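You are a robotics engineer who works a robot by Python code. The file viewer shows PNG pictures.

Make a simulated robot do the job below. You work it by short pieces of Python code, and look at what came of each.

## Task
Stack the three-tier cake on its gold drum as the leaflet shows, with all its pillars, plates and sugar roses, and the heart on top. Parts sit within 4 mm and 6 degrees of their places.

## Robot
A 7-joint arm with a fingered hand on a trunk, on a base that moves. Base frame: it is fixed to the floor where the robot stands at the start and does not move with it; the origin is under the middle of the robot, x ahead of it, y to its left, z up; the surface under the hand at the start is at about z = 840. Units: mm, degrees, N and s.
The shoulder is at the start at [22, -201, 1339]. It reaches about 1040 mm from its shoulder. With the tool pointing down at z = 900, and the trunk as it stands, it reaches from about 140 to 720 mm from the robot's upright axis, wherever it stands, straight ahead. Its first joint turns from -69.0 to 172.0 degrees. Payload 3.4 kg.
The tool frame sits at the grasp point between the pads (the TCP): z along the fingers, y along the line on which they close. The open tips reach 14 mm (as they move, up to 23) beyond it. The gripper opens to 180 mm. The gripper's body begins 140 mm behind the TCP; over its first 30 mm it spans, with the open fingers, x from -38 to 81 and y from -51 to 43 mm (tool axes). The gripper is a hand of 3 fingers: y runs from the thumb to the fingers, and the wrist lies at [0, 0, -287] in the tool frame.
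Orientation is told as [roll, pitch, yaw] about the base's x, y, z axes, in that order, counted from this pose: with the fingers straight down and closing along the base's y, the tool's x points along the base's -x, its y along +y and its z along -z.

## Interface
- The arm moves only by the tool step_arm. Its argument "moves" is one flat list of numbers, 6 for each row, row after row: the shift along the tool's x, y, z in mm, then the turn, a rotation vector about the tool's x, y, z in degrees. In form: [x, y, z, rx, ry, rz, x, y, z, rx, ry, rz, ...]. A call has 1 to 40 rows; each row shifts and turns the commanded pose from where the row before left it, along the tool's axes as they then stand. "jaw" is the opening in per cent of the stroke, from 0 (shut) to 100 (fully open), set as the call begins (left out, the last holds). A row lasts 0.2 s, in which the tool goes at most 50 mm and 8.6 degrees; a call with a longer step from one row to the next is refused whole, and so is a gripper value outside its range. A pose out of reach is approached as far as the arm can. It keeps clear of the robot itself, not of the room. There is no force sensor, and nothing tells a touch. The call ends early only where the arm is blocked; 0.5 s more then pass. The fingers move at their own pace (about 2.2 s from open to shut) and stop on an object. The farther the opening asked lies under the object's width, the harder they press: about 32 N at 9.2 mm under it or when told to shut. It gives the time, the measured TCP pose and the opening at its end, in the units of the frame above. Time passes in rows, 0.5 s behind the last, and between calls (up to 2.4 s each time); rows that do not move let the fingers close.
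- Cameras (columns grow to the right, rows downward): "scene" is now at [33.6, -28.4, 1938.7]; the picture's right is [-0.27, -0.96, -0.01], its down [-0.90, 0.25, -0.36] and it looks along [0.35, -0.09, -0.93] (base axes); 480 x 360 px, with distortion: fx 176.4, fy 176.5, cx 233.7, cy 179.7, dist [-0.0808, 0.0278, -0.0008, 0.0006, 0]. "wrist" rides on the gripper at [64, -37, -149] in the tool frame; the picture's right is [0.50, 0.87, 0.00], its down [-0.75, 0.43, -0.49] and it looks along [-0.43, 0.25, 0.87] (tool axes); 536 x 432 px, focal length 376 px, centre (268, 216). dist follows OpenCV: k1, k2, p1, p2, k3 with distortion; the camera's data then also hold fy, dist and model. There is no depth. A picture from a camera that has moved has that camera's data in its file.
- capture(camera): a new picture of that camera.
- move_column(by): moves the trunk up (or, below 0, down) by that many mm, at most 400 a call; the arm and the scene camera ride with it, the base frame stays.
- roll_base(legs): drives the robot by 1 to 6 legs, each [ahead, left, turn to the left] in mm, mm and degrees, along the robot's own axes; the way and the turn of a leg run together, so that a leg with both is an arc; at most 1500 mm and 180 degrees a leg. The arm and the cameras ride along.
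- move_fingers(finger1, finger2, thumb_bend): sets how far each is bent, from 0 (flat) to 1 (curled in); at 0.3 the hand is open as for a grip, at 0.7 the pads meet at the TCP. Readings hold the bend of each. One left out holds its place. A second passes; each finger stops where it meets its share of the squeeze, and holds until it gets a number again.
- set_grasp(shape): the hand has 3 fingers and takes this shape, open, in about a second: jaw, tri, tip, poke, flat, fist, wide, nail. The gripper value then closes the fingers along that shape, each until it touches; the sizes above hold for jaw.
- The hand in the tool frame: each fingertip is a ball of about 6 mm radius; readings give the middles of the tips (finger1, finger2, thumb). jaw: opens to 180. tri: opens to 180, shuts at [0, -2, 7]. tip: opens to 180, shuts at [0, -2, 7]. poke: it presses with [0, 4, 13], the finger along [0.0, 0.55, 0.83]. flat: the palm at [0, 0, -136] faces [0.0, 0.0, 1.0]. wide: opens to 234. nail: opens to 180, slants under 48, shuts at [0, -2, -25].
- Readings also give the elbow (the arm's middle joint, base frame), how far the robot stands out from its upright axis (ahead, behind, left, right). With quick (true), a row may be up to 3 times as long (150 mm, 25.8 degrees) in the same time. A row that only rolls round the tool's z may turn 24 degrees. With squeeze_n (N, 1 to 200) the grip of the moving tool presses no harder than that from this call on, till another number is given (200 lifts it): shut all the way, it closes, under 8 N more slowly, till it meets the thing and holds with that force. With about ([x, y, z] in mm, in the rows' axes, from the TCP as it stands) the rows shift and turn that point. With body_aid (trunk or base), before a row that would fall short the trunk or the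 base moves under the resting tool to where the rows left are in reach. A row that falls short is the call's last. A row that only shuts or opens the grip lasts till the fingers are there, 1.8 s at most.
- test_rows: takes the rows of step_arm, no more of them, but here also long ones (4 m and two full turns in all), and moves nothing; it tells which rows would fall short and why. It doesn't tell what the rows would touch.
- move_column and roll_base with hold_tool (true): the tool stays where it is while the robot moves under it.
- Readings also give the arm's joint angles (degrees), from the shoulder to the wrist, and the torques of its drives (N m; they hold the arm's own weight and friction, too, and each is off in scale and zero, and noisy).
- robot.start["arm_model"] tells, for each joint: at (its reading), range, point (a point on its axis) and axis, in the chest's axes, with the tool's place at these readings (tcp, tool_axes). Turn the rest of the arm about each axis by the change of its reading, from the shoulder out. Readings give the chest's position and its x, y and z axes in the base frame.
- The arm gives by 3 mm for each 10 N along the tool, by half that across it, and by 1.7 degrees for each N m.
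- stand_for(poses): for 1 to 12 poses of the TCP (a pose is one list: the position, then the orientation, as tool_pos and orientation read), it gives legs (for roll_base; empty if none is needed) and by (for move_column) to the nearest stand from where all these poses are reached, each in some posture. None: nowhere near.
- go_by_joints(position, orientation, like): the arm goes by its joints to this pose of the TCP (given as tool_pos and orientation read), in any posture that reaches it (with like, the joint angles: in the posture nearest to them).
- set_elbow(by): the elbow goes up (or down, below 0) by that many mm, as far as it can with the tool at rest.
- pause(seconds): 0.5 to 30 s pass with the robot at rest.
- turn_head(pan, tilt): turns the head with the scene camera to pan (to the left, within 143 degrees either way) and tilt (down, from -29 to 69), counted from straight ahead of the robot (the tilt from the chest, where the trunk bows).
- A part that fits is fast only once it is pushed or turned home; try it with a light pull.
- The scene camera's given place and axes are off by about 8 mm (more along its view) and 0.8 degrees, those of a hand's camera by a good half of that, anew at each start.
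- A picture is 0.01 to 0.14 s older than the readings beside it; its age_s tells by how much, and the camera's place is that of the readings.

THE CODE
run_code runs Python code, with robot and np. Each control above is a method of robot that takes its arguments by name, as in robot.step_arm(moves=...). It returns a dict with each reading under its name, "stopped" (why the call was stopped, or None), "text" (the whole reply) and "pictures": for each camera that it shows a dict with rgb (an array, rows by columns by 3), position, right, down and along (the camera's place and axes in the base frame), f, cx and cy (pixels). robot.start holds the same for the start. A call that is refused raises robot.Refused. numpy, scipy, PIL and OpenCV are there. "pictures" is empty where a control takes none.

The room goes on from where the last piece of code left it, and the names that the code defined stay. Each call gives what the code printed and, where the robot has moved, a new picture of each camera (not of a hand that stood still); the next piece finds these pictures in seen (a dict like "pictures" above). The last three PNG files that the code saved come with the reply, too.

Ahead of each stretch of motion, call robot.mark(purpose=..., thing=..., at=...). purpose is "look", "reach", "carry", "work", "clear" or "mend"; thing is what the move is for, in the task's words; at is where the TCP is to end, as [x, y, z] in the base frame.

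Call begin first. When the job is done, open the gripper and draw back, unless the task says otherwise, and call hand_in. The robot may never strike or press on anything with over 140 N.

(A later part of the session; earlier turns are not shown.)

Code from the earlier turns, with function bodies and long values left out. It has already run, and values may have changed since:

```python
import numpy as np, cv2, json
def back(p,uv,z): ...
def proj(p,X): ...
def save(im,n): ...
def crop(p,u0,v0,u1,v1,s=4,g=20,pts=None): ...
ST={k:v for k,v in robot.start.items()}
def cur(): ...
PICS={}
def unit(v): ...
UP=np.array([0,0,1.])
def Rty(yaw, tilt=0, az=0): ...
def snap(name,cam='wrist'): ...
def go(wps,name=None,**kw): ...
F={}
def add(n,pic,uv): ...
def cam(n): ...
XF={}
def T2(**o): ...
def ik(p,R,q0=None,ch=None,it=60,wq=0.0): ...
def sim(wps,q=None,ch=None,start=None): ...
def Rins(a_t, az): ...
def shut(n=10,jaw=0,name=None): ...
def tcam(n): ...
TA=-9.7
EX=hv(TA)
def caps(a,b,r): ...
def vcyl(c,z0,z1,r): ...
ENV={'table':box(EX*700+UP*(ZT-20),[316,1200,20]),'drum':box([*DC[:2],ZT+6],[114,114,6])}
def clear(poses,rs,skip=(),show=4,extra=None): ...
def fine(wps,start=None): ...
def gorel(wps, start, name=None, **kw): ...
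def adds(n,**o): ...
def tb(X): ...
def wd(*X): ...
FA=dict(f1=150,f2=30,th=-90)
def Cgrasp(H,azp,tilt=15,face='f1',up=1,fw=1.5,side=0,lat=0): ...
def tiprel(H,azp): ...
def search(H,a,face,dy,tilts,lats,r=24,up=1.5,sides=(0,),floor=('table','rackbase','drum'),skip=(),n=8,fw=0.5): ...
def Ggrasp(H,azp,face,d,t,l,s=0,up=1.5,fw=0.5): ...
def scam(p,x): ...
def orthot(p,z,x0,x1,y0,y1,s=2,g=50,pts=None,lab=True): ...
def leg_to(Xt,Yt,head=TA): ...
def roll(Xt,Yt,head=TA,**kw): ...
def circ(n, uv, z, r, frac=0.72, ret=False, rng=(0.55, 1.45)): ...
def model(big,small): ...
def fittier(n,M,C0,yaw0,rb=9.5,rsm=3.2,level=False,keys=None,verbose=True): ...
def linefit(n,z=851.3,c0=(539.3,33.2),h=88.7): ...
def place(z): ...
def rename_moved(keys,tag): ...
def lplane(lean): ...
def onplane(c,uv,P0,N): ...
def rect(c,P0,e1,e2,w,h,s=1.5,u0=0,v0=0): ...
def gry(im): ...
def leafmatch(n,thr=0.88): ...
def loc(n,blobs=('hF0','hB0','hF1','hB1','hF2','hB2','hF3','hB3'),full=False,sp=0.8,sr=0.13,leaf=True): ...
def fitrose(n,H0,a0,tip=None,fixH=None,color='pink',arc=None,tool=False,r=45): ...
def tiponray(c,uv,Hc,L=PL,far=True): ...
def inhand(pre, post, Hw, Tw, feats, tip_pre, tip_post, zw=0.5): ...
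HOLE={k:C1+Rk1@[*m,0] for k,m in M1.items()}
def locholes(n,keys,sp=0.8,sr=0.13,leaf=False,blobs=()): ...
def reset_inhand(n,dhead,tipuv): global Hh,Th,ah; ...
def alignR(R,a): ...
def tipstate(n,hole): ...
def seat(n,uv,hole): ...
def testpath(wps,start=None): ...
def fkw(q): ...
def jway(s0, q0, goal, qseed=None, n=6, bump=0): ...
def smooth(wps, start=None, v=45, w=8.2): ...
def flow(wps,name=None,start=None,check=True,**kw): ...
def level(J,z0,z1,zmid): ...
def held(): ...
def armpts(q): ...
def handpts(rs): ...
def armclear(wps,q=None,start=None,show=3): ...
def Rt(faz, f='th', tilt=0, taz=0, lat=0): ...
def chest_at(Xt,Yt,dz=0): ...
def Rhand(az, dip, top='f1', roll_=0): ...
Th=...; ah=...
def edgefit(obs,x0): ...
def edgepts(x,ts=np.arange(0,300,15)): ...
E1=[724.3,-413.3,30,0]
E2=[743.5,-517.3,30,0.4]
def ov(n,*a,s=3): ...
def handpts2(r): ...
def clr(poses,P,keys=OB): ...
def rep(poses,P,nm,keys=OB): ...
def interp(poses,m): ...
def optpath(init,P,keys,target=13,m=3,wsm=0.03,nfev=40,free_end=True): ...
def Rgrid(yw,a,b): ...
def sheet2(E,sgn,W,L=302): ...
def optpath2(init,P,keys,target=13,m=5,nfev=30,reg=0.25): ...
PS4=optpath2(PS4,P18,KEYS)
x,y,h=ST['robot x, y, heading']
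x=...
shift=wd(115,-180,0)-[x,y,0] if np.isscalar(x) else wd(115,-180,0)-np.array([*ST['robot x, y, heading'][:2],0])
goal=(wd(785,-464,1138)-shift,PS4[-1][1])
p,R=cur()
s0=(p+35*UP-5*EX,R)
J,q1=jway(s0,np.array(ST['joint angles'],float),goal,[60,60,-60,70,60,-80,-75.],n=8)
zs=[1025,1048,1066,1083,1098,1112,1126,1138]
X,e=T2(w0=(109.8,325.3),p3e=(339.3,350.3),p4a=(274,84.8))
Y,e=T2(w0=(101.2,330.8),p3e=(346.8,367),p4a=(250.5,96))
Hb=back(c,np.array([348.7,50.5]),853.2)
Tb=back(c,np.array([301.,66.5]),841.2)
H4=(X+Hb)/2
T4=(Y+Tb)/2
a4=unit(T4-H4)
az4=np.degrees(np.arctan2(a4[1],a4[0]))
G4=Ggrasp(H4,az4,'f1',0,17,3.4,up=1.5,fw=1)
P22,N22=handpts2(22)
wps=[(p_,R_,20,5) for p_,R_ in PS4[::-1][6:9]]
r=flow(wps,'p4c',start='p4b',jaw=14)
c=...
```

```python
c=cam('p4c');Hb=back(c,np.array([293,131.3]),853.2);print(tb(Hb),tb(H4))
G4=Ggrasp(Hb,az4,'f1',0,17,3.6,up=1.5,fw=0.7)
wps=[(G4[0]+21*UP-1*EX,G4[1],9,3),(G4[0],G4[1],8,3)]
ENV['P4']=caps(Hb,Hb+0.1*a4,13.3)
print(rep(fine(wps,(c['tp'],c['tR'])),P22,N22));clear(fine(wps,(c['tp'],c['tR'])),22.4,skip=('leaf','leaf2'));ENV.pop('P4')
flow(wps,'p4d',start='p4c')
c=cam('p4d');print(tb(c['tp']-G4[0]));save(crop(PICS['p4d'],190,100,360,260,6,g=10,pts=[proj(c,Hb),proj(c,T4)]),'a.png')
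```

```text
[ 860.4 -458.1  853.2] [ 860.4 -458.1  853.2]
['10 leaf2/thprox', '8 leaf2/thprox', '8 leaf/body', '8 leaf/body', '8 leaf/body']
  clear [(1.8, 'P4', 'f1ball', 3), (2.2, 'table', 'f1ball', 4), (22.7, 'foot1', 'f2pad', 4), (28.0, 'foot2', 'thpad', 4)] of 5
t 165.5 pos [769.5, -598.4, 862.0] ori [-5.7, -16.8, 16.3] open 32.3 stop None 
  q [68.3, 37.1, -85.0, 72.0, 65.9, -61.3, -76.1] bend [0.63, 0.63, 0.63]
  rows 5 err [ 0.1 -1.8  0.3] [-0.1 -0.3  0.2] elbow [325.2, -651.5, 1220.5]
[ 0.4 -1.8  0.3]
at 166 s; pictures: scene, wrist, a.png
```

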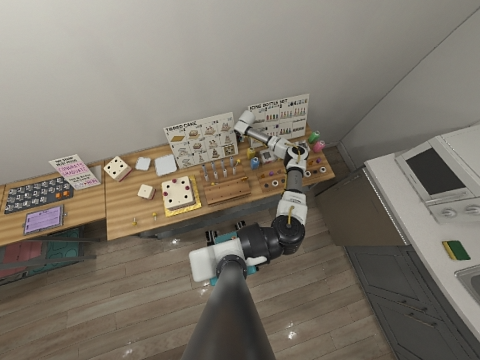

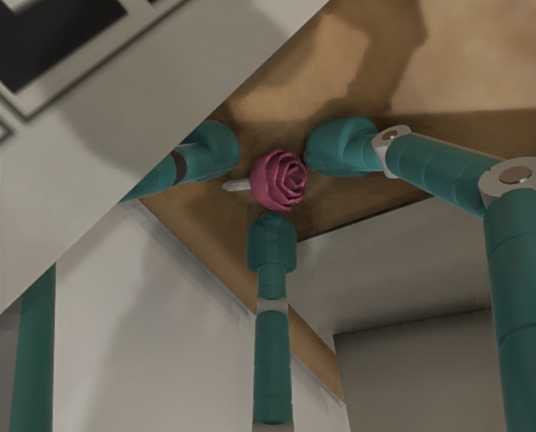

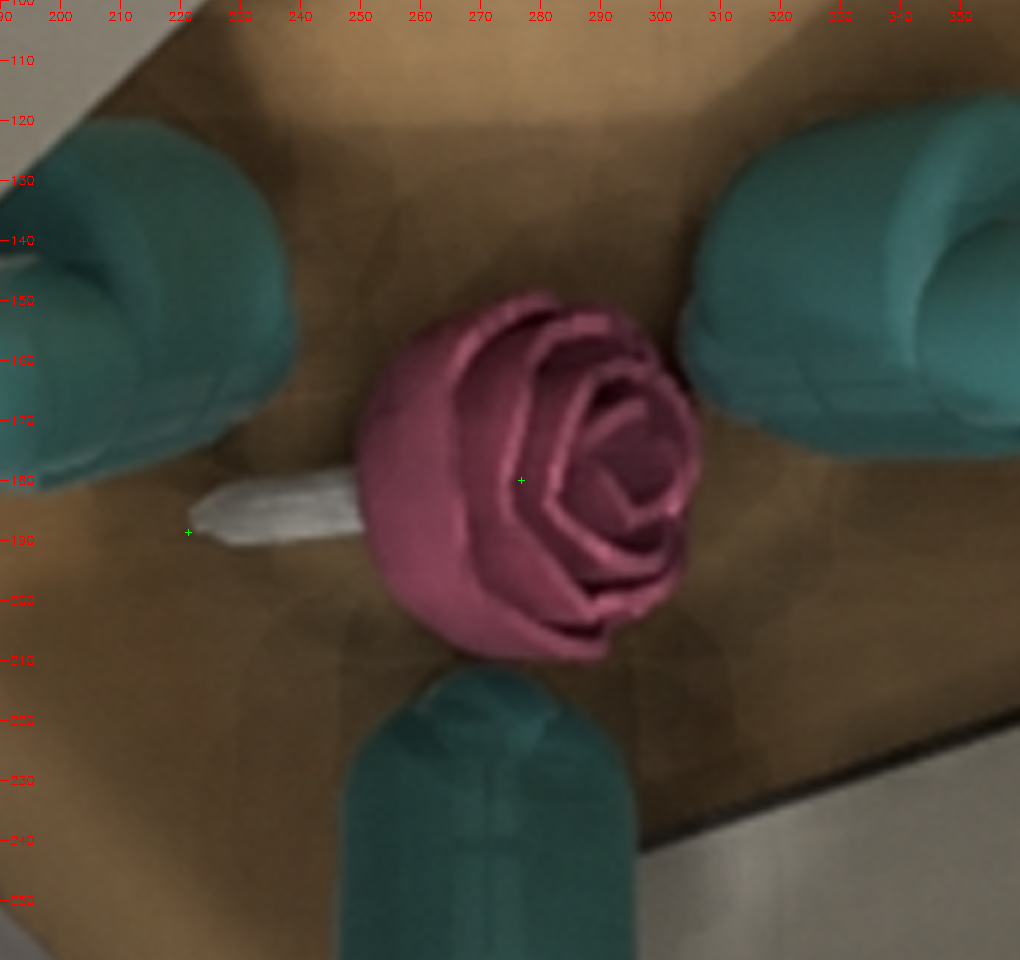

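```python
shut(6,name='p4e')
save(np.hstack([crop(PICS[n],205,130,325,230,6,g=10) for n in('p4d','p4e')]),'a.png')
```

```text
t 167.0 pos [769.1, -598.1, 862.1] ori [-5.7, -16.8, 16.3] open 23.0 stop None 
  q [68.2, 37.2, -85.1, 72.2, 65.7, -61.3, -76.0] bend [0.65, 0.66, 0.65]
  tips [[14.8, 9.1, 7.2], [-13.7, 7.5, 6.6], [0.4, -15.4, 5.5]]
at 167 s; pictures: scene, wrist, a.png
```

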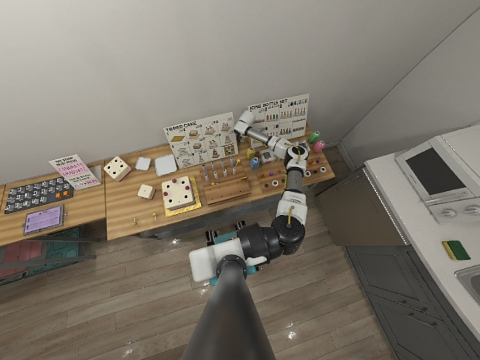

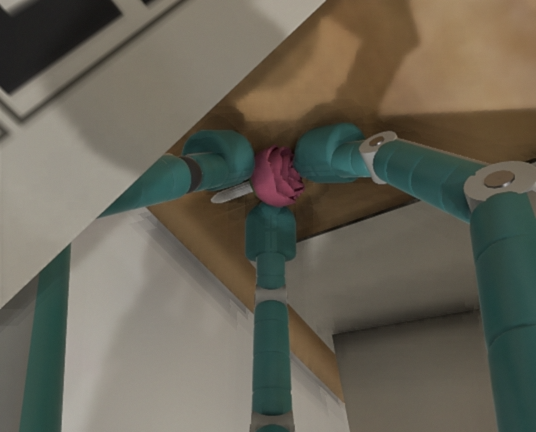

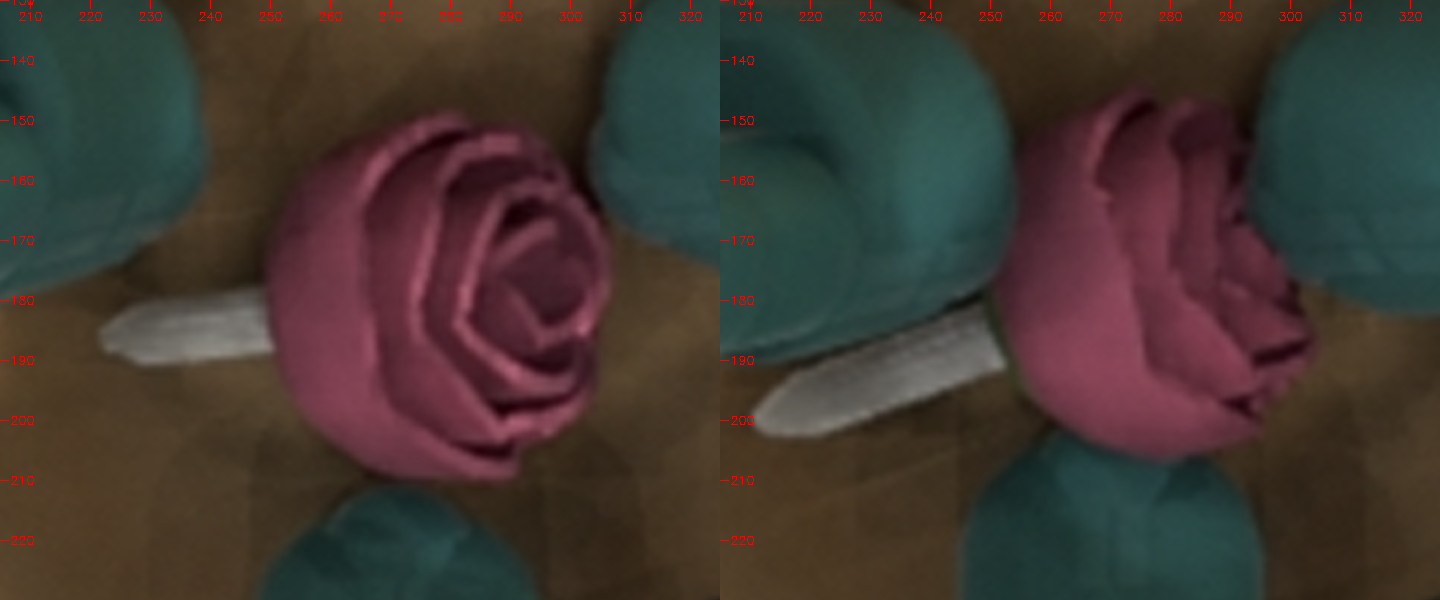

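```python
Hh=np.array([3.1,0.9,7.1]);reset_inhand('p4e',np.array([-0.6,0.2]),(211,200))
PH=np.vstack([handpts2(17)[0],held()]);NH=handpts2(17)[1]+['rose','tip','stem']
PSo=[(p_+[-1.5*(i>2),0,0],R_) for i,(p_,R_) in enumerate(PS4)][1:]+[(wd(790,-464,1138),PS4[-1][1])]
print(rep(PSo,PH,NH))
hole=HOLE['F'];q0=np.array([89,51,-79,100,78,-90,-65.])
for b in ((108,-183),(30,50),(0,0),(-50,111)):
  ch=chest_at(*b);print(b)
  for az in (0,20,60,75,90):
    Ri=Rins(ah,az+TA);pi_=hole-11*UP-Ri@Th;o=clear([(pi_,Ri)],17,show=0)
    out=[]
    for sd in ([9,44,-54,119,-40,-58,144],[50,60,-70,110,130,-50,-20]):
        q1,e=ik(pi_,Ri,sd,ch,it=200);out.append((q1.round().astype(int).tolist(),round(e)))
    print('  ',az,[x[:3] for x in o[1:2]],out)
```

```text
head [2.9 0.7 7.1] tip [-28.7 -17.1  20. ] angle 70.4
['10 leaf2/body', '12 leaf/body', '11 leaf2/thprox', '10 wall/tip', '9 wall/tip', '13 leaf2/thmid', '16 leaf2/thmid', '24 leaf/f2pad', '45 leaf/f2pad', '73 leaf/tip']
(108, -183)
   0 [(67.7, 'rL', 'thpad')] [([0, -6, -84, 95, -71, -88, 138], 0), ([-40, -23, -50, 95, -113, -42, 140], 0)]
   20 [(60.4, 'rR', 'f2pad')] [([3, 8, -85, 110, -61, -71, 130], 0), ([-49, -23, -43, 109, -84, -13, 101], 0)]
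   60 [(32.0, 'rR', 'f2mid')] [([23, 33, -87, 123, -27, -34, 117], 0), ([-5, 20, -60, 129, 1, -38, 65], 0)]
   75 [(17.8, 'rR', 'f2mid')] [([40, 38, -97, 120, -17, -17, 117], 0), ([16, 32, -69, 128, 25, -31, 61], 0)]
   90 [(5.0, 'tier1', 'f2pad')] [([56, 37, -106, 111, -18, 4, 125], 0), ([46, 38, -90, 123, 58, -17, 47], 0)]
(30, 50)
   0 [(67.7, 'rL', 'thpad')] [([0, 27, -70, 123, -59, -76, 138], 0), ([53, 28, -106, 138, 153, 112, -25], 0)]
   20 [(60.4, 'rR', 'f2pad')] [([0, 44, -66, 129, -52, -53, 139], 0), ([64, 42, -117, 143, 152, 86, -22], 0)]
   60 [(32.0, 'rR', 'f2mid')] [([8, 61, -54, 117, -49, 8, 148], 0), ([77, 65, -120, 133, 131, 17, -9], 0)]
   75 [(17.8, 'rR', 'f2mid')] [([15, 58, -51, 106, -49, 31, 147], 0), ([43, 67, -75, 124, 125, -17, -11], 0)]
   90 [(5.0, 'tier1', 'f2pad')] [([24, 52, -53, 94, -49, 53, 144], 0), ([45, 60, -68, 111, 135, -41, -22], 0)]
(0, 0)
   0 [(67.7, 'rL', 'thpad')] [([5, 19, -71, 116, -57, -78, 136], 0), ([59, 19, -106, 129, 162, 113, -21], 0)]
   20 [(60.4, 'rR', 'f2pad')] [([6, 35, -69, 124, -47, -57, 133], 0), ([69, 32, -116, 136, 159, 89, -19], 0)]
   60 [(32.0, 'rR', 'f2mid')] [([27, 57, -75, 116, -32, -2, 136], 0), ([84, 52, -126, 130, 136, 26, -6], 0)]
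   75 [(17.8, 'rR', 'f2mid')] [([34, 55, -74, 105, -38, 21, 141], 0), ([53, 59, -86, 122, 112, -11, 5], 0)]
   90 [(5.0, 'tier1', 'f2pad')] [([38, 49, -70, 92, -42, 45, 142], 0), ([48, 53, -71, 108, 129, -39, -16], 0)]
(-50, 111)
   0 [(67.7, 'rL', 'thpad')] [([5, 34, -62, 122, -48, -69, 140], 0), ([66, 38, -109, 133, 163, 98, -16], 0)]
   20 [(60.4, 'rR', 'f2pad')] [([6, 51, -59, 124, -42, -43, 143], 0), ([74, 52, -119, 136, 155, 68, -16], 0)]
   60 [(32.0, 'rR', 'f2mid')] [([12, 59, -47, 104, -44, 22, 147], 0), ([47, 69, -79, 121, 126, -6, -6], 0)]
   75 [(17.8, 'rR', 'f2mid')] [([22, 55, -49, 91, -44, 44, 143], 0), ([43, 64, -65, 107, 138, -34, -22], 0)]
   90 [(5.0, 'tier1', 'f2pad')] [([33, 49, -53, 76, -45, 66, 139], 0), ([48, 56, -64, 92, 140, -56, -28], 0)]
at 167 s; pictures: none, as the robot has not moved
```

```python
c=cam('p4e');Ri=Rins(ah,60+TA)
robot.mark(purpose='carry',thing='pink sugar rose',at=(hole-11*UP-Ri@Th).round(1).tolist())
wps=[(G4[0]+12*UP+2*EX,G4[1],7,3)]+[(p_,R_,22 if i<6 else 30,5) for i,(p_,R_) in enumerate(PSo)]
flow(wps,'p4f',start='p4e');loc('p4f',blobs=())
save(np.hstack([crop(PICS[n],205,130,325,230,6,g=10) for n in('p4e','p4f')]),'a.png')
p,R=cur();g=hole+20*UP-Ri@Th
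J,q1=jway((p,R),np.array(ST['joint angles'],float),(g+12*UP,Ri),[23,33,-87,123,-20,-34,107],n=8)
for x in J: print(tb(x[0]).round(),tb(x[1][:,2]).round(2))
wps=[(a,b) for a,b in J]+[(g,Ri),(g-31*UP,Ri)]
clear(fine(wps[:-1]),17,extra=held(),show=5);armclear(wps);testpath(wps)
```

```text
t 171.0 pos [704.9, -589.3, 1138.4] ori [-7.3, -14.0, 15.0] open 21.7 stop None 
  q [90.8, 48.2, -80.7, 96.8, 78.8, -89.6, -66.5] bend [0.65, 0.66, 0.65]
  rows 17 err [4.4 1.2 0.4] [-0.   0.2 -0.2] elbow [292.1, -707.3, 1346.6]
p4f 33 marks [] rms 0.33 [0.17, 0.2, 0.0, 0.46, -1.93, -0.2]
  goal q [ 24.  32. -85. 131. -19. -41. 109.] err 0.0
[ 807. -425. 1074.] [ 0.4 -0.  -0.9]
[ 805. -372. 1017.] [ 0.4 -0.  -0.9]
[ 785. -307.  970.] [ 0.5  0.1 -0.8]
[ 747. -233.  936.] [ 0.6  0.2 -0.8]
[ 692. -156.  920.] [ 0.6  0.4 -0.7]
[623. -84. 926.] [ 0.6  0.5 -0.6]
[546. -21. 954.] [ 0.5  0.7 -0.5]
[ 469.   25. 1003.] [ 0.5  0.8 -0.3]
  clear [(-19.4, 'tier1', 'held', 79), (-15.6, 'L1', 'thmid', 52), (-12.7, 'S0', 'thmid', 62), (-11.0, 'L0', 'thdip', 58), (-10.6, 'rR', 'thpad', 78)] of 96
  arm [(90.1, 'S1', 5, 24), (92.1, 'L1', 5, 22), (94.6, 'L2', 5, 20)] q [  2.  25. -66. 128.  -6. -36.  78.] ikerr 0.0
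['every row is in reach', 'fingertips at the last pose, as now bent (base frame): [[470.0, -46.0, 974.0], [475.0, -60.0, 950.0], [455.0, -44.0, 950.0]]']
at 171 s; pictures: scene, wrist, a.png
```

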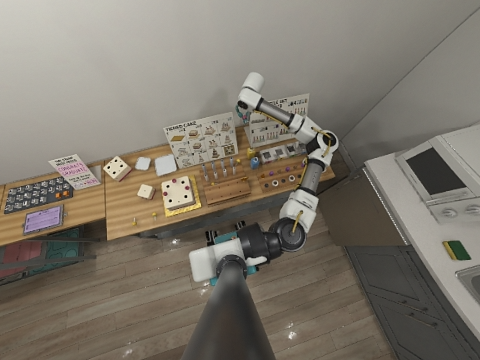

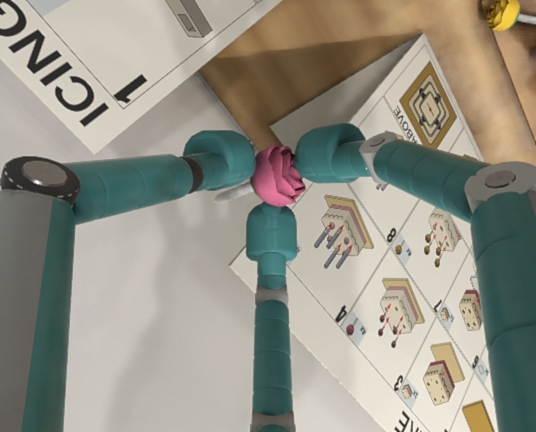

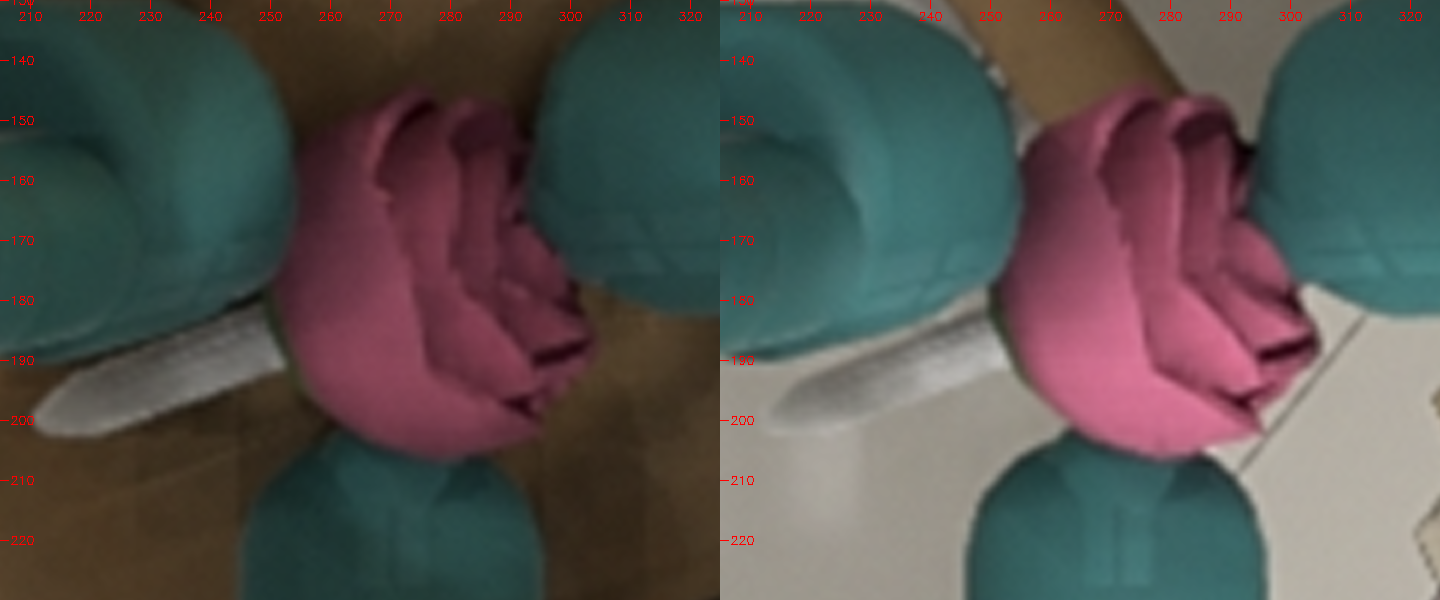

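```python
pts=[(765,-415,1122),(735,-358,1103),(700,-295,1083),(660,-228,1062),(615,-160,1042),(567,-92,1027),(515,-28,1017)]
wps=[(wd(*a),b[1],45,8) for a,b in zip(pts,J)]+[(g+12*UP,Ri,35,7),(g,Ri,10,4)]
clear(fine(wps),17,extra=held(),show=5);armclear(wps+[(g-31*UP,Ri)]);testpath(wps+[(g-31*UP,Ri)]);sim(wps)
```

```text
clear [(18.0, 'tier1', 'held', 81), (22.8, 'rR', 'held', 70), (45.8, 'L0', 'held', 52), (58.1, 'L1', 'held', 47), (59.3, 'S0', 'held', 56)] of 82
  arm [(121.7, 'block', 5, 39), (127.0, 'tier1', 5, 39), (149.4, 'rackbase', 5, 39)] q [  8.  28. -72. 127. -12. -35.  90.] ikerr 0.0
['every row is in reach', 'fingertips at the last pose, as now bent (base frame): [[470.0, -46.0, 974.0], [475.0, -61.0, 950.0], [455.0, -44.0, 950.0]]']
  sim [ 684.1 -538.  1122. ] [ 87.  50. -81. 110.  71. -87. -40.] err 0.0 elbow [ 284.3 -713.1 1328.6]
  sim [ 664.2 -476.7 1103. ] [ 83.  50. -82. 121.  62. -86. -15.] err 0.0 elbow [ 283.5 -712.3 1307.4]
  sim [ 640.3 -408.7 1083. ] [ 77.  49. -82. 130.  52. -83.   8.] err 0.0 elbow [ 285.3 -706.7 1276.9]
  sim [ 612.1 -335.9 1062. ] [ 68.  47. -82. 136.  39. -81.  30.] err 0.0 elbow [ 285.6 -694.6 1232.6]
  sim [ 579.2 -261.3 1042. ] [ 57.  43. -82. 140.  25. -76.  49.] err 0.0 elbow [ 276.1 -674.5 1173.9]
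  sim [ 543.4 -186.2 1027. ] [ 43.  38. -81. 141.  10. -70.  65.] err 0.0 elbow [ 249.3 -644.2 1106.5]
  sim [ 502.9 -114.4 1017. ] [ 28.  33. -79. 138.  -2. -59.  79.] err 0.0 elbow [ 196.6 -604.5 1040.6]
  sim [ 466.   -54.4 1002.7] [ 12.  28. -74. 132. -10. -42.  91.] err 0.0 elbow [ 117.9 -560.6  992.7]
  sim [466.  -54.4 990.7] [ 11.  28. -74. 131. -11. -40.  91.] err 0.1 elbow [ 111.4 -560.4  991.8]
at 171 s; pictures: scene, wrist
```

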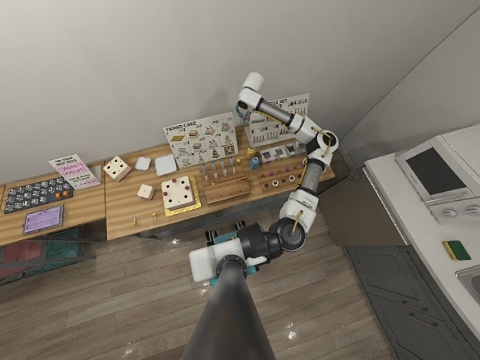

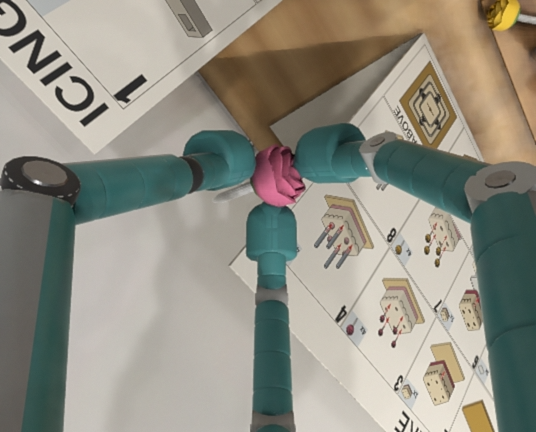

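```python
pts=[(770,-415,1120),(748,-358,1098),(720,-295,1074),(683,-228,1052),(637,-158,1034),(582,-88,1024),(520,-26,1017)]
wps=[(wd(*a),b[1],45,8) for a,b in zip(pts,J)]+[(g+12*UP,Ri,35,7),(g,Ri,10,4)]
clear(fine(wps),17,extra=held(),show=5);armclear(wps)
r=flow(wps,'p4g')
if r:
    locholes('p4g',['AFL','ABL','ABR','AFR','AF']);c=tipstate('p4g',hole)
    save(crop(PICS['p4g'],160,130,325,260,6,g=10,pts=[proj(tcam('p4g'),Th),proj(tcam('p4g'),Hh),proj(c,hole)]),'a.png')
```

```text
clear [(18.0, 'tier1', 'held', 82), (21.5, 'rR', 'held', 70), (35.4, 'L0', 'held', 52), (53.8, 'L1', 'thpad', 43), (57.4, 'S0', 'thmid', 53)] of 83
  arm [(147.1, 'tier1', 5, 36), (150.9, 'block', 5, 36), (153.2, 'table', 15, 31)] q [  9.  28. -72. 131. -10. -40.  89.] ikerr 0.0
t 176.5 pos [462.0, -54.0, 992.1] ori [54.3, 55.5, -69.9] open 20.9 stop None 
  q [8.5, 26.9, -71.6, 130.6, -8.8, -39.9, 86.7] bend [0.65, 0.66, 0.66]
  rows 22 err [-4.   0.4  1.4] [0.4 0.  0.3] elbow [98.2, -552.5, 988.5]
p4g 4 marks ['ABL', 'ABR', 'AFR', 'AF'] rms 0.58 [-0.12, 0.05, 0.06, 0.62, -0.62, 0.04]
tip rel hole: along view -3.17 across 1.53 up 21.49 axis [-0.001, 0.005, -1.0]
at 177 s; pictures: scene, wrist, a.png
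```

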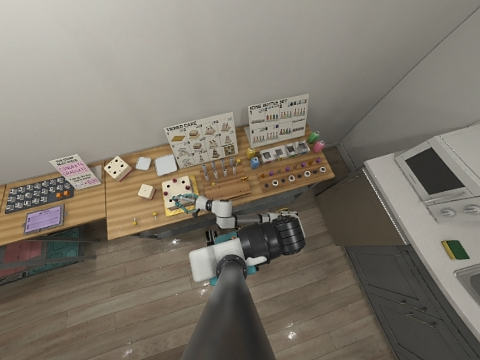

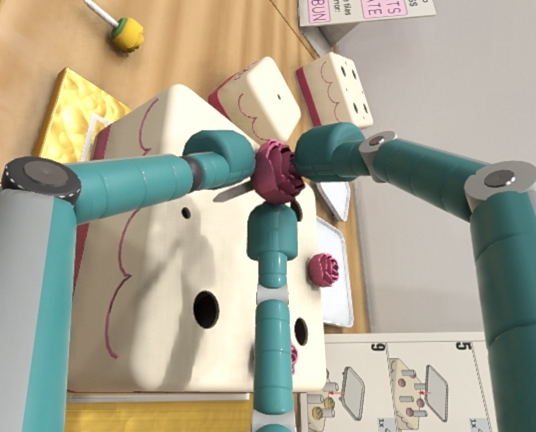

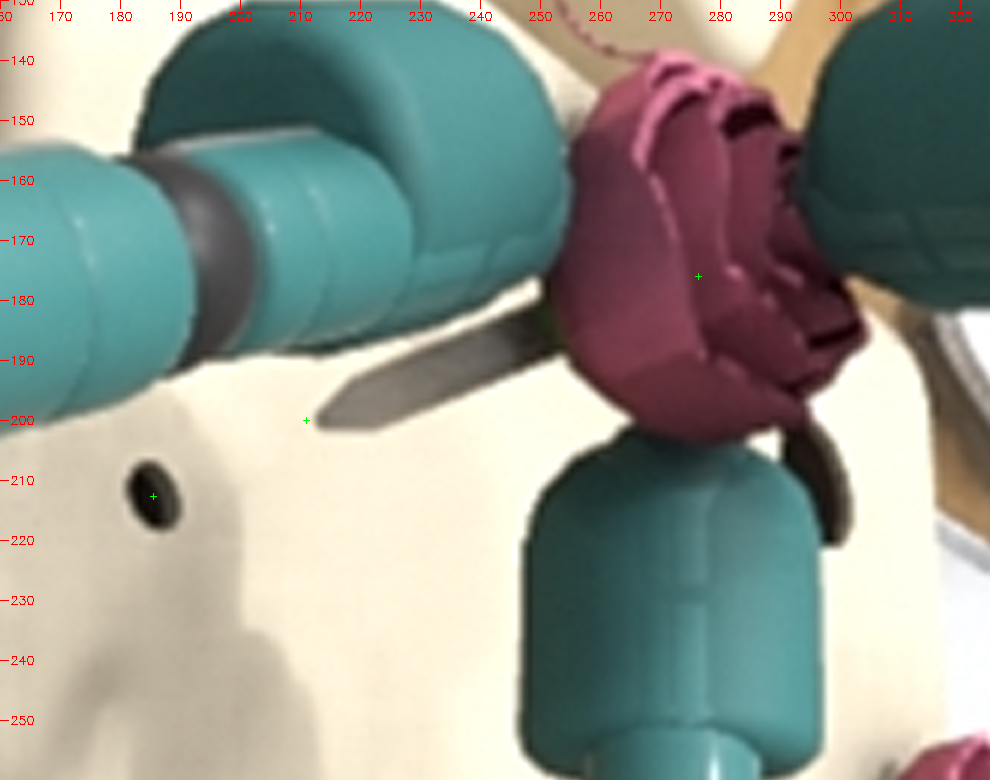

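```python
reset_inhand('p4g',np.array([0.5,-3.3]),(213,200));c=tipstate('p4g',hole)
Ri=alignR(c['tR'],ah);g=hole+2.5*UP-Ri@Th
gorel([(g,Ri,7,3)],'p4g','p4h')
locholes('p4h',['AFL','ABL','ABR','AFR'],leaf=False);c=tipstate('p4h',hole)
save(crop(PICS['p4h'],180,130,320,230,8,g=10,pts=[proj(tcam('p4h'),Th),proj(c,hole)]),'a.png')
```

```text
head [4.1 0.2 7.6] tip [-28.3 -16.3  20.2] angle 70.9
tip rel hole: along view -2.52 across 1.20 up 22.13 axis [0.025, -0.028, -0.999]
t 177.7 pos [465.6, -56.4, 972.6] ori [52.7, 57.1, -71.6] open 20.9 stop None 
  q [7.0, 27.1, -70.3, 127.8, -8.1, -36.0, 87.3] bend [0.65, 0.66, 0.66]
  err [-0.7 -0.8  0.2] [-0.3 -0.1 -0.4]
p4h 1 marks ['ABL'] rms 0.19 [-0.02, 0.06, -0.01, -0.31, -0.25, -0.96]
tip rel hole: along view -1.44 across -0.64 up 1.68 axis [0.001, -0.005, -1.0]
at 178 s; pictures: scene, wrist, a.png
```

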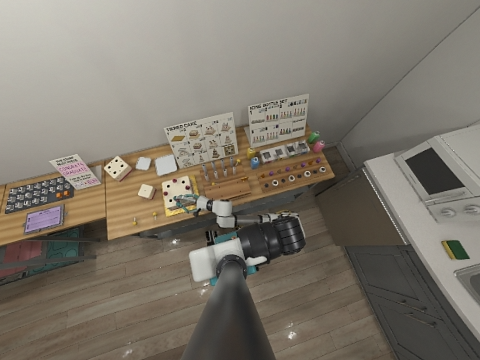

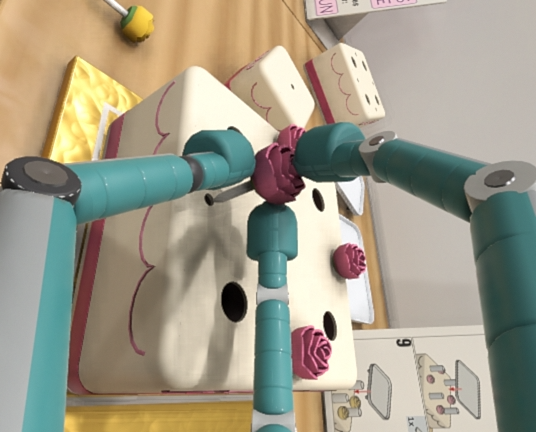

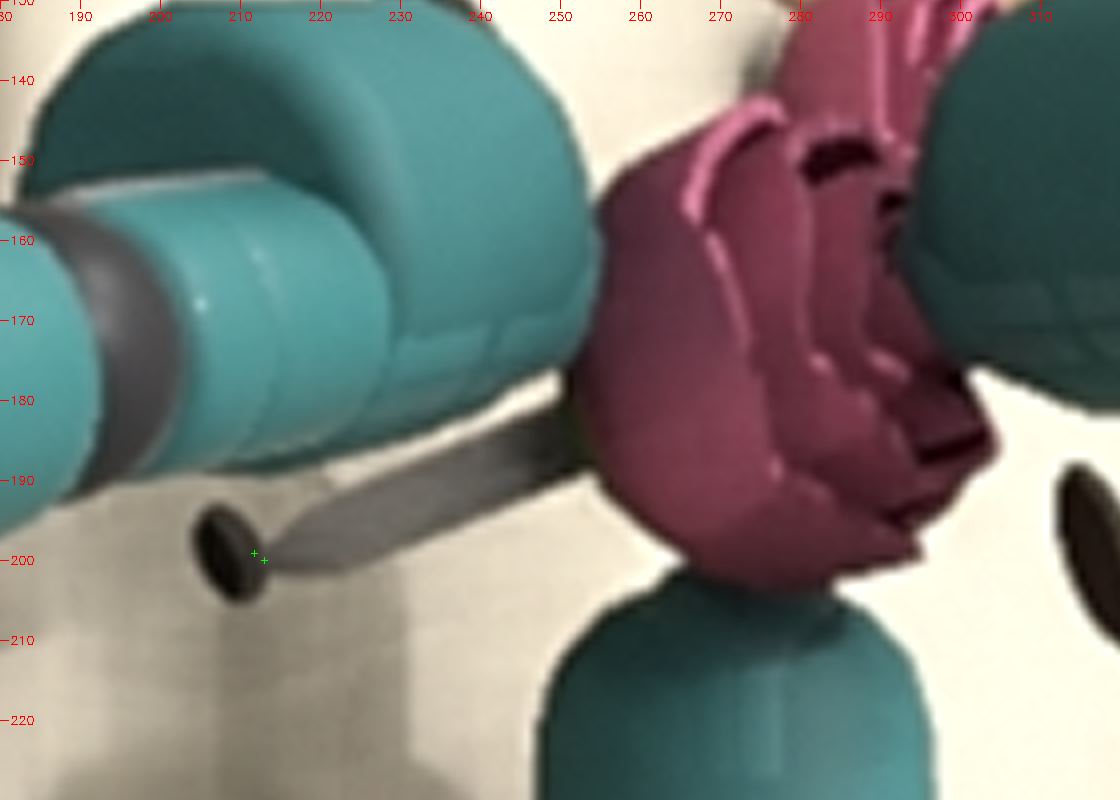

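```python
for k,uv,r_ in (('AFR',(234,301),9.5),('ABR',(330,326),9.5),('ABL',(319,199),9.5)):
    try:
        o=circ('p4h',uv,932.5,r_,frac=0.8,ret=True,rng=(0.4,1.5));print(k,o);add(k,'p4h',o[0])
    except Exception as e: print(k,e)
add('AF','p4h',(208.8,199.3));loc('p4h',blobs=(),leaf=False);c=tipstate('p4h',hole)
print({k:(proj(c,XF[k])-F[k]['p4h']).round(1) for k in('AFR','ABR','ABL','AF')})
```

```text
AFR (array([234.2, 301.3]), np.float64(9.745541109562762), 38, np.float64(0.7348708124330054))
ABR (array([329.6, 325.3]), np.float64(9.578811832897067), 39, np.float64(0.10780370710851246))
ABL (array([317.9, 199.5]), np.float64(9.60591926444962), 48, np.float64(0.11471662957053715))
p4h 4 marks ['ABL', 'ABR', 'AFR', 'AF'] rms 0.62 [-0.11, 0.1, 0.04, 0.94, -0.05, -0.16]
tip rel hole: along view -0.30 across -1.09 up 2.47 axis [-0.0, -0.007, -1.0]
{'AFR': array([ 0.4, -0.1]), 'ABR': array([ 0.3, -0.1]), 'ABL': array([-1.7,  0.3]), 'AF': array([0.1, 0. ])}
at 178 s; pictures: none, as the robot has not moved
```

```python
Ri=c['tR'];g=hole-4*UP-Ri@Th
gorel([(g+4*UP,Ri,3,3),(g,Ri,3,3)],'p4h','p4i')
save(np.hstack([crop(PICS[n],190,130,320,230,6,g=10,pts=[proj(tcam(n),Th)]) for n in('p4h','p4i')]),'a.png')
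```

```text
t 178.8 pos [465.9, -55.5, 965.4] ori [52.5, 57.1, -71.7] open 21.0 stop None 
  q [7.2, 27.2, -70.9, 126.6, -9.2, -34.9, 88.4] bend [0.65, 0.66, 0.66]
  err [-0.4 -0.2 -0.6] [0.1 0.  0. ]
at 179 s; pictures: scene, wrist, a.png
```

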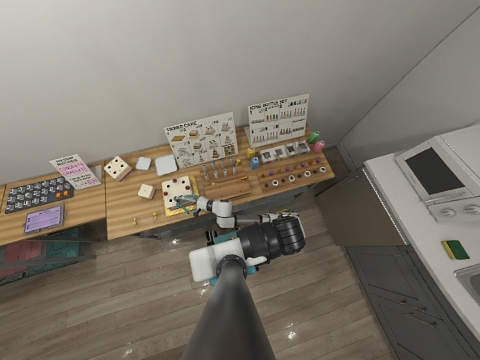

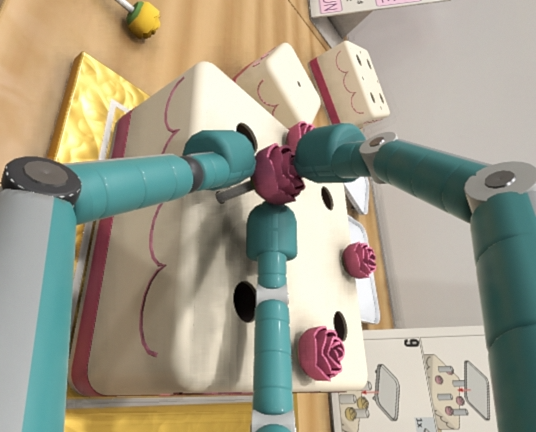

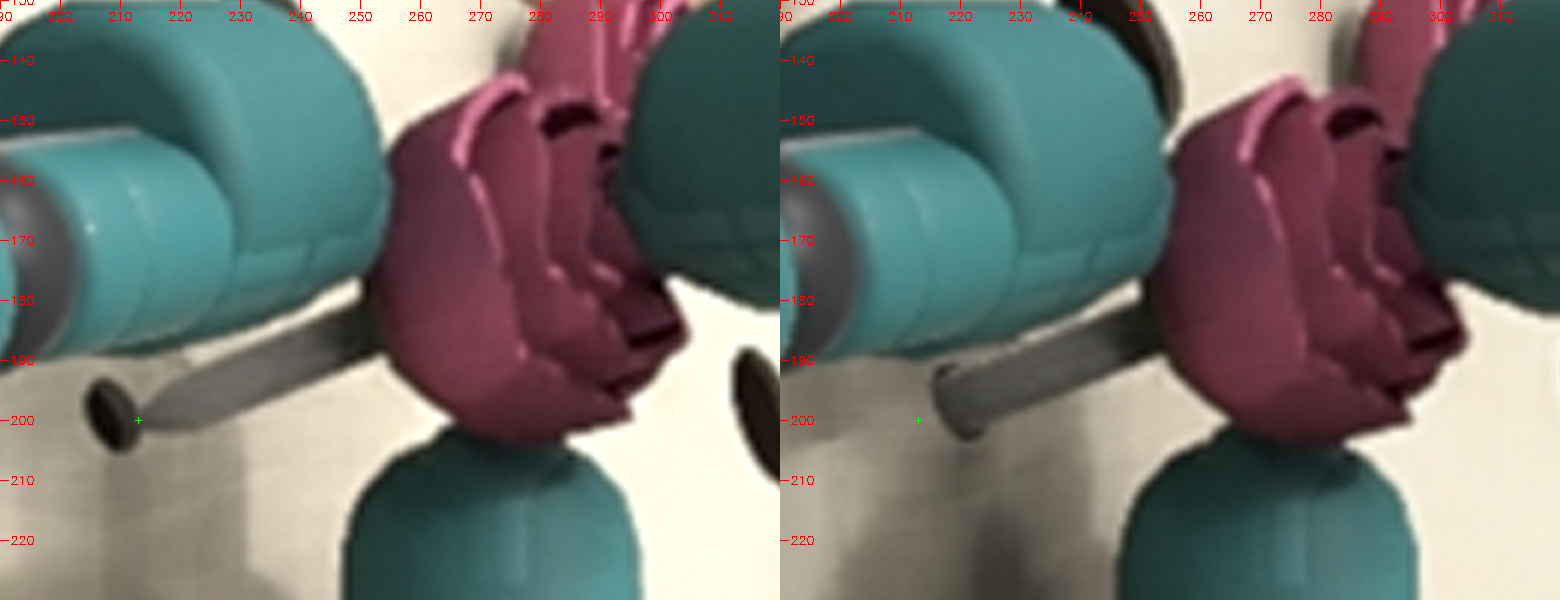

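```python
p,R=cur();g=p-6.5*UP;clear([(g,R)],17)
go([(g,R,4,3)])
p,R=cur();bk=-unit(R[:,2]*[1,1,0]);g2=p+14*bk+7*UP
robot.mark(purpose='clear',thing='pink sugar rose',at=g2.round(1).tolist())
go([(p+0.5*UP,R,1,3),(p+1.5*UP,R,1,3),(p+2.5*UP,R,1,3),(p+3*UP+2*bk,R,3,3),(g2,R,7,3)],'p4j',jaw=16)
locholes('p4j',['AFL','ABL','ABR','AFR'],leaf=False)
save(crop(PICS['p4j'],160,110,330,250,6,g=10,pts=[proj(cam('p4j'),hole+10.5*UP)]),'a.png')
```

```text
clear [(3.2, 'tier1', 'f2pad', 0), (32.1, 'rR', 'f2mid', 0), (72.4, 'rL', 'f1ball', 0), (83.8, 'drum', 'f2pad', 0)] of 1
t 179.6 pos [465.3, -54.7, 958.6] ori [52.5, 57.2, -71.6] open 21.0 stop None 
  q [6.7, 27.2, -70.6, 125.7, -9.4, -33.8, 88.3] bend [0.65, 0.66, 0.66]
  err [-0.6  0.8 -0.3] [0.1 0.  0.1]
t 182.2 pos [458.6, -66.6, 965.0] ori [52.5, 57.1, -71.7] open 38.4 stop None 
  q [5.9, 29.1, -70.3, 128.1, -9.5, -34.2, 88.2] bend [0.62, 0.62, 0.61]
  err [ 2.1 -1.  -0.6] [-0.1 -0.  -0.1]
p4j 2 marks ['AFL', 'ABL'] rms 0.21 [-0.02, 0.04, 0.02, -1.4, 0.35, -1.16]
at 182 s; pictures: scene, wrist, a.png
```

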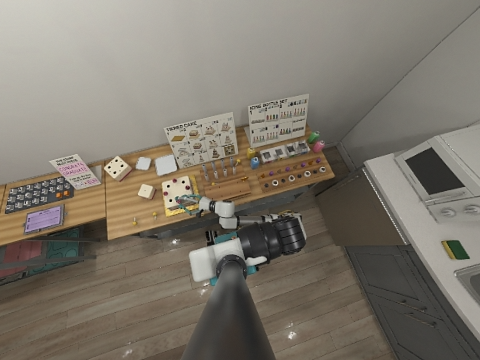

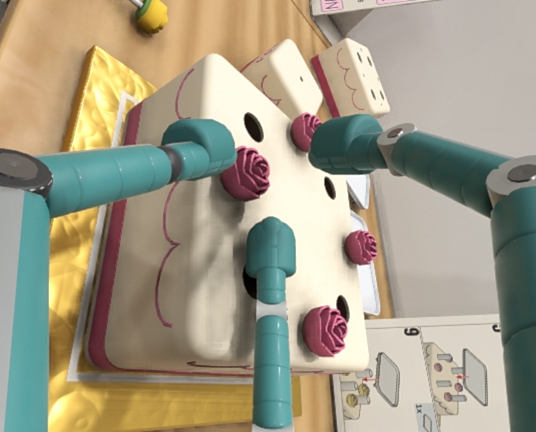

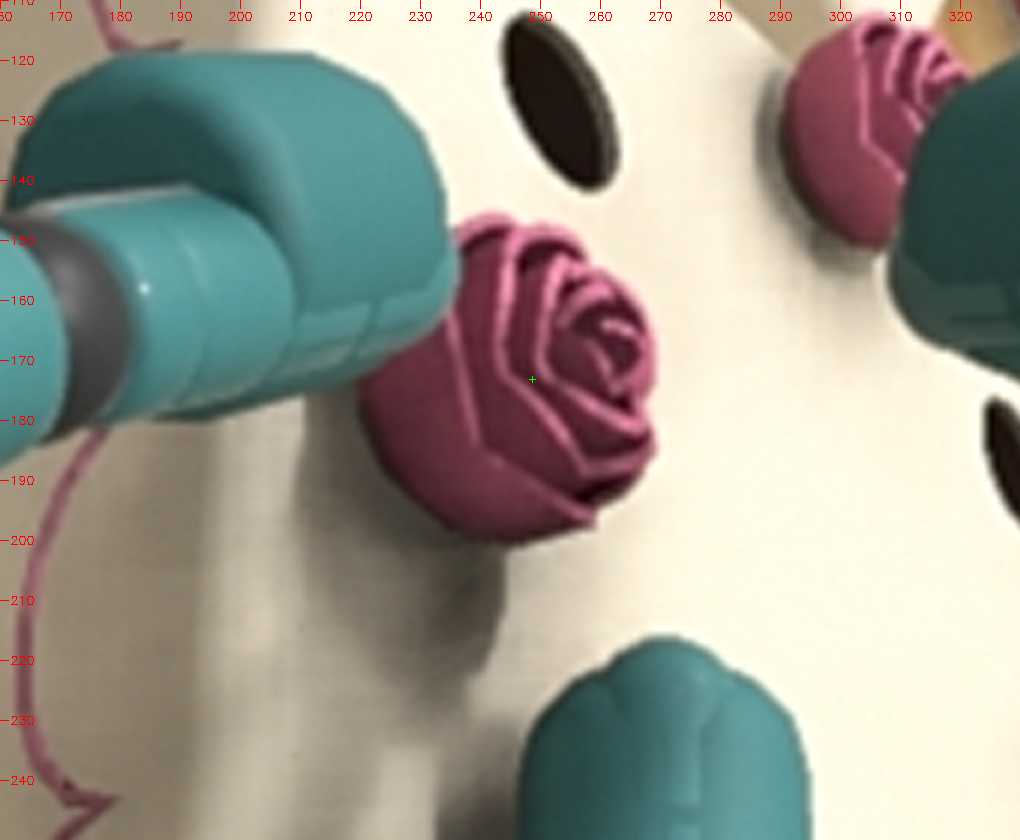

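```python
ENV['rF']=caps(HOLE['F']+10*UP,HOLE['F']+11*UP,13.5)
PLs=[XF['pl%d'%i].copy() for i in range(4)]
for P_ in PLs: P_[2]=967.4
p,R=cur();s0=(p+35*UP+4*bk,R)
for f1az in (60,90,120):
    Rv=Rty(f1az+TA-FA['f1'])
    q=np.array([60,50,-70,100,60,-80,30.]);out=[]
    for pos in (PLs[0]+40*UP,PLs[3]+125*UP,HOLE['BL']+160*UP,HOLE['BL']+37*UP,HOLE['FR']+160*UP):
        q,e=ik(pos,Rv,q,it=200);out.append((q.round().astype(int).tolist(),round(e)))
    print(f1az,out)
Rv=Rty(90+TA-FA['f1']);pre=PLs[0]+42*UP
J,q1=jway(s0,np.array(ST['joint angles'],float),(pre,Rv),[60,50,-70,100,60,-80,30.],n=5);J=level(J,s0[0][2],pre[2],1030)
for x in J: print(tb(x[0]).round(),tb(x[1][:,2]).round(2))
wps=[(s0[0],R,20,8)]+[(a,b) for a,b in J]
clear(fine(wps)[3:],24,show=5);armclear(wps);testpath(wps)
```

```text
60 [([67, 19, -70, 104, 71, -106, 78], 0), ([72, 42, -61, 114, 84, -110, 67], 0), ([78, -13, -72, 83, 75, -109, 91], 0), ([66, -12, -77, 80, 63, -102, 87], 0), ([73, 1, -70, 115, 81, -114, 108], 0)]
90 [([69, 20, -72, 104, 73, -104, 48], 0), ([74, 42, -64, 114, 85, -108, 38], 0), ([80, -12, -74, 83, 77, -107, 61], 0), ([69, -12, -80, 81, 66, -100, 58], 0), ([75, 2, -71, 115, 83, -112, 79], 0)]
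120 [([72, 21, -75, 104, 75, -101, 19], 0), ([77, 43, -67, 114, 86, -106, 8], 0), ([83, -12, -76, 83, 80, -104, 32], 0), ([71, -11, -83, 81, 70, -97, 29], 0), ([77, 3, -73, 115, 84, -110, 49], 0)]
  goal q [  69.   20.  -72.  104.   73. -104.   49.] err 0.0
[ 530.   -8. 1028.] [ 0.4  0.7 -0.6]
[ 584.  -36. 1030.] [ 0.4  0.6 -0.7]
[ 622.  -73. 1030.] [ 0.2  0.4 -0.9]
[ 642. -116. 1029.] [ 0.1  0.2 -1. ]
[ 645. -161. 1009.] [-0.  0. -1.]
  clear [(27.1, 'rF', 'thball', 0), (32.4, 'L0', 'f2ball', 39), (34.1, 'tier1', 'f2pad', 0), (39.6, 'rR', 'f2pad', 6), (50.2, 'L1', 'f2ball', 39)] of 40
  arm [(143.5, 'block', 5, 0), (152.5, 'table', 15, 4), (152.6, 'tier1', 5, 0)] q [  73.   21.  -76.  104.   76. -101.   49.] ikerr 0.0
['every row is in reach', 'fingertips at the last pose, as now bent (base frame): [[611.0, -243.0, 1002.0], [626.0, -283.0, 1002.0], [583.0, -276.0, 1002.0]]']
at 182 s; pictures: scene, wrist
```

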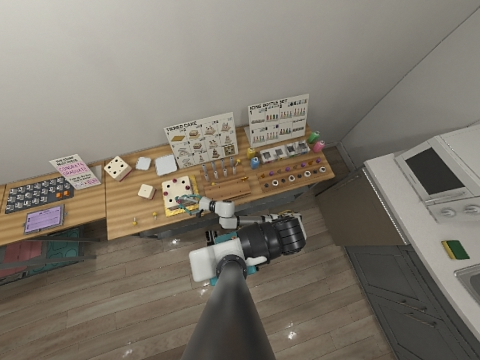

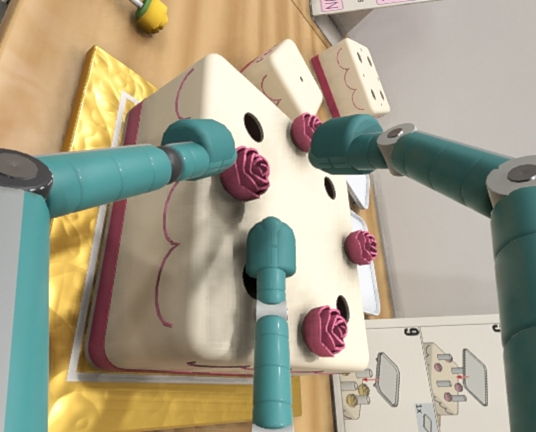

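```python
tw=list(wps)+[(PLs[0]+125*UP,Rv)]
for k in ('BL','FL','BR','FR'): tw+=[(HOLE[k]+160*UP,Rv),(HOLE[k]+37*UP,Rv),(HOLE[k]+160*UP,Rv)]
tw+=[(PLs[3]+125*UP,Rv),(PLs[3]-5*UP,Rv)]
ok=testpath(tw)
if ok:
    robot.mark(purpose='reach',thing='long pillar',at=(PLs[0]-5*UP).round(1).tolist())
    pts=[(510,-12,1022),(555,-45,1028),(595,-82,1030),(627,-122,1028)]
    wps=[(s0[0],R,20,8)]+[(wd(*a),b[1]) for a,b in zip(pts,J)]+[(pre,Rv,25,8)]
    clear(fine(wps)[3:],24,show=5)
    r=flow(wps,'l0a',jaw=13)
    if r:
        loc('l0a');c=cam('l0a');save(crop(PICS['l0a'],170,40,400,260,4,pts=[proj(c,x) for x in PLs]),'a.png')
```

```text
['every row is in reach', 'fingertips at the last pose, as now bent (base frame): [[581.0, -420.0, 955.0], [596.0, -460.0, 955.0], [553.0, -453.0, 955.0]]']
  clear [(27.1, 'rF', 'thball', 0), (32.4, 'L0', 'f2ball', 37), (34.1, 'tier1', 'f2pad', 0), (41.7, 'rR', 'f2pad', 6), (50.2, 'L1', 'f2ball', 37)] of 38
t 185.3 pos [607.0, -266.3, 1010.2] ori [0.3, 0.3, -69.6] open 31.7 stop None 
  q [72.7, 20.5, -76.1, 104.7, 75.5, -101.0, 50.4] bend [0.63, 0.63, 0.63]
  rows 12 err [-1.2  1.2  0.8] [ 0.4 -0.2  0.1] elbow [393.9, -560.8, 1236.1]
l0a 25 marks [] rms 0.19 [0.04, 0.01, 0.02, 0.15, -0.49, -0.23]
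at 185 s; pictures: scene, wrist, a.png
```

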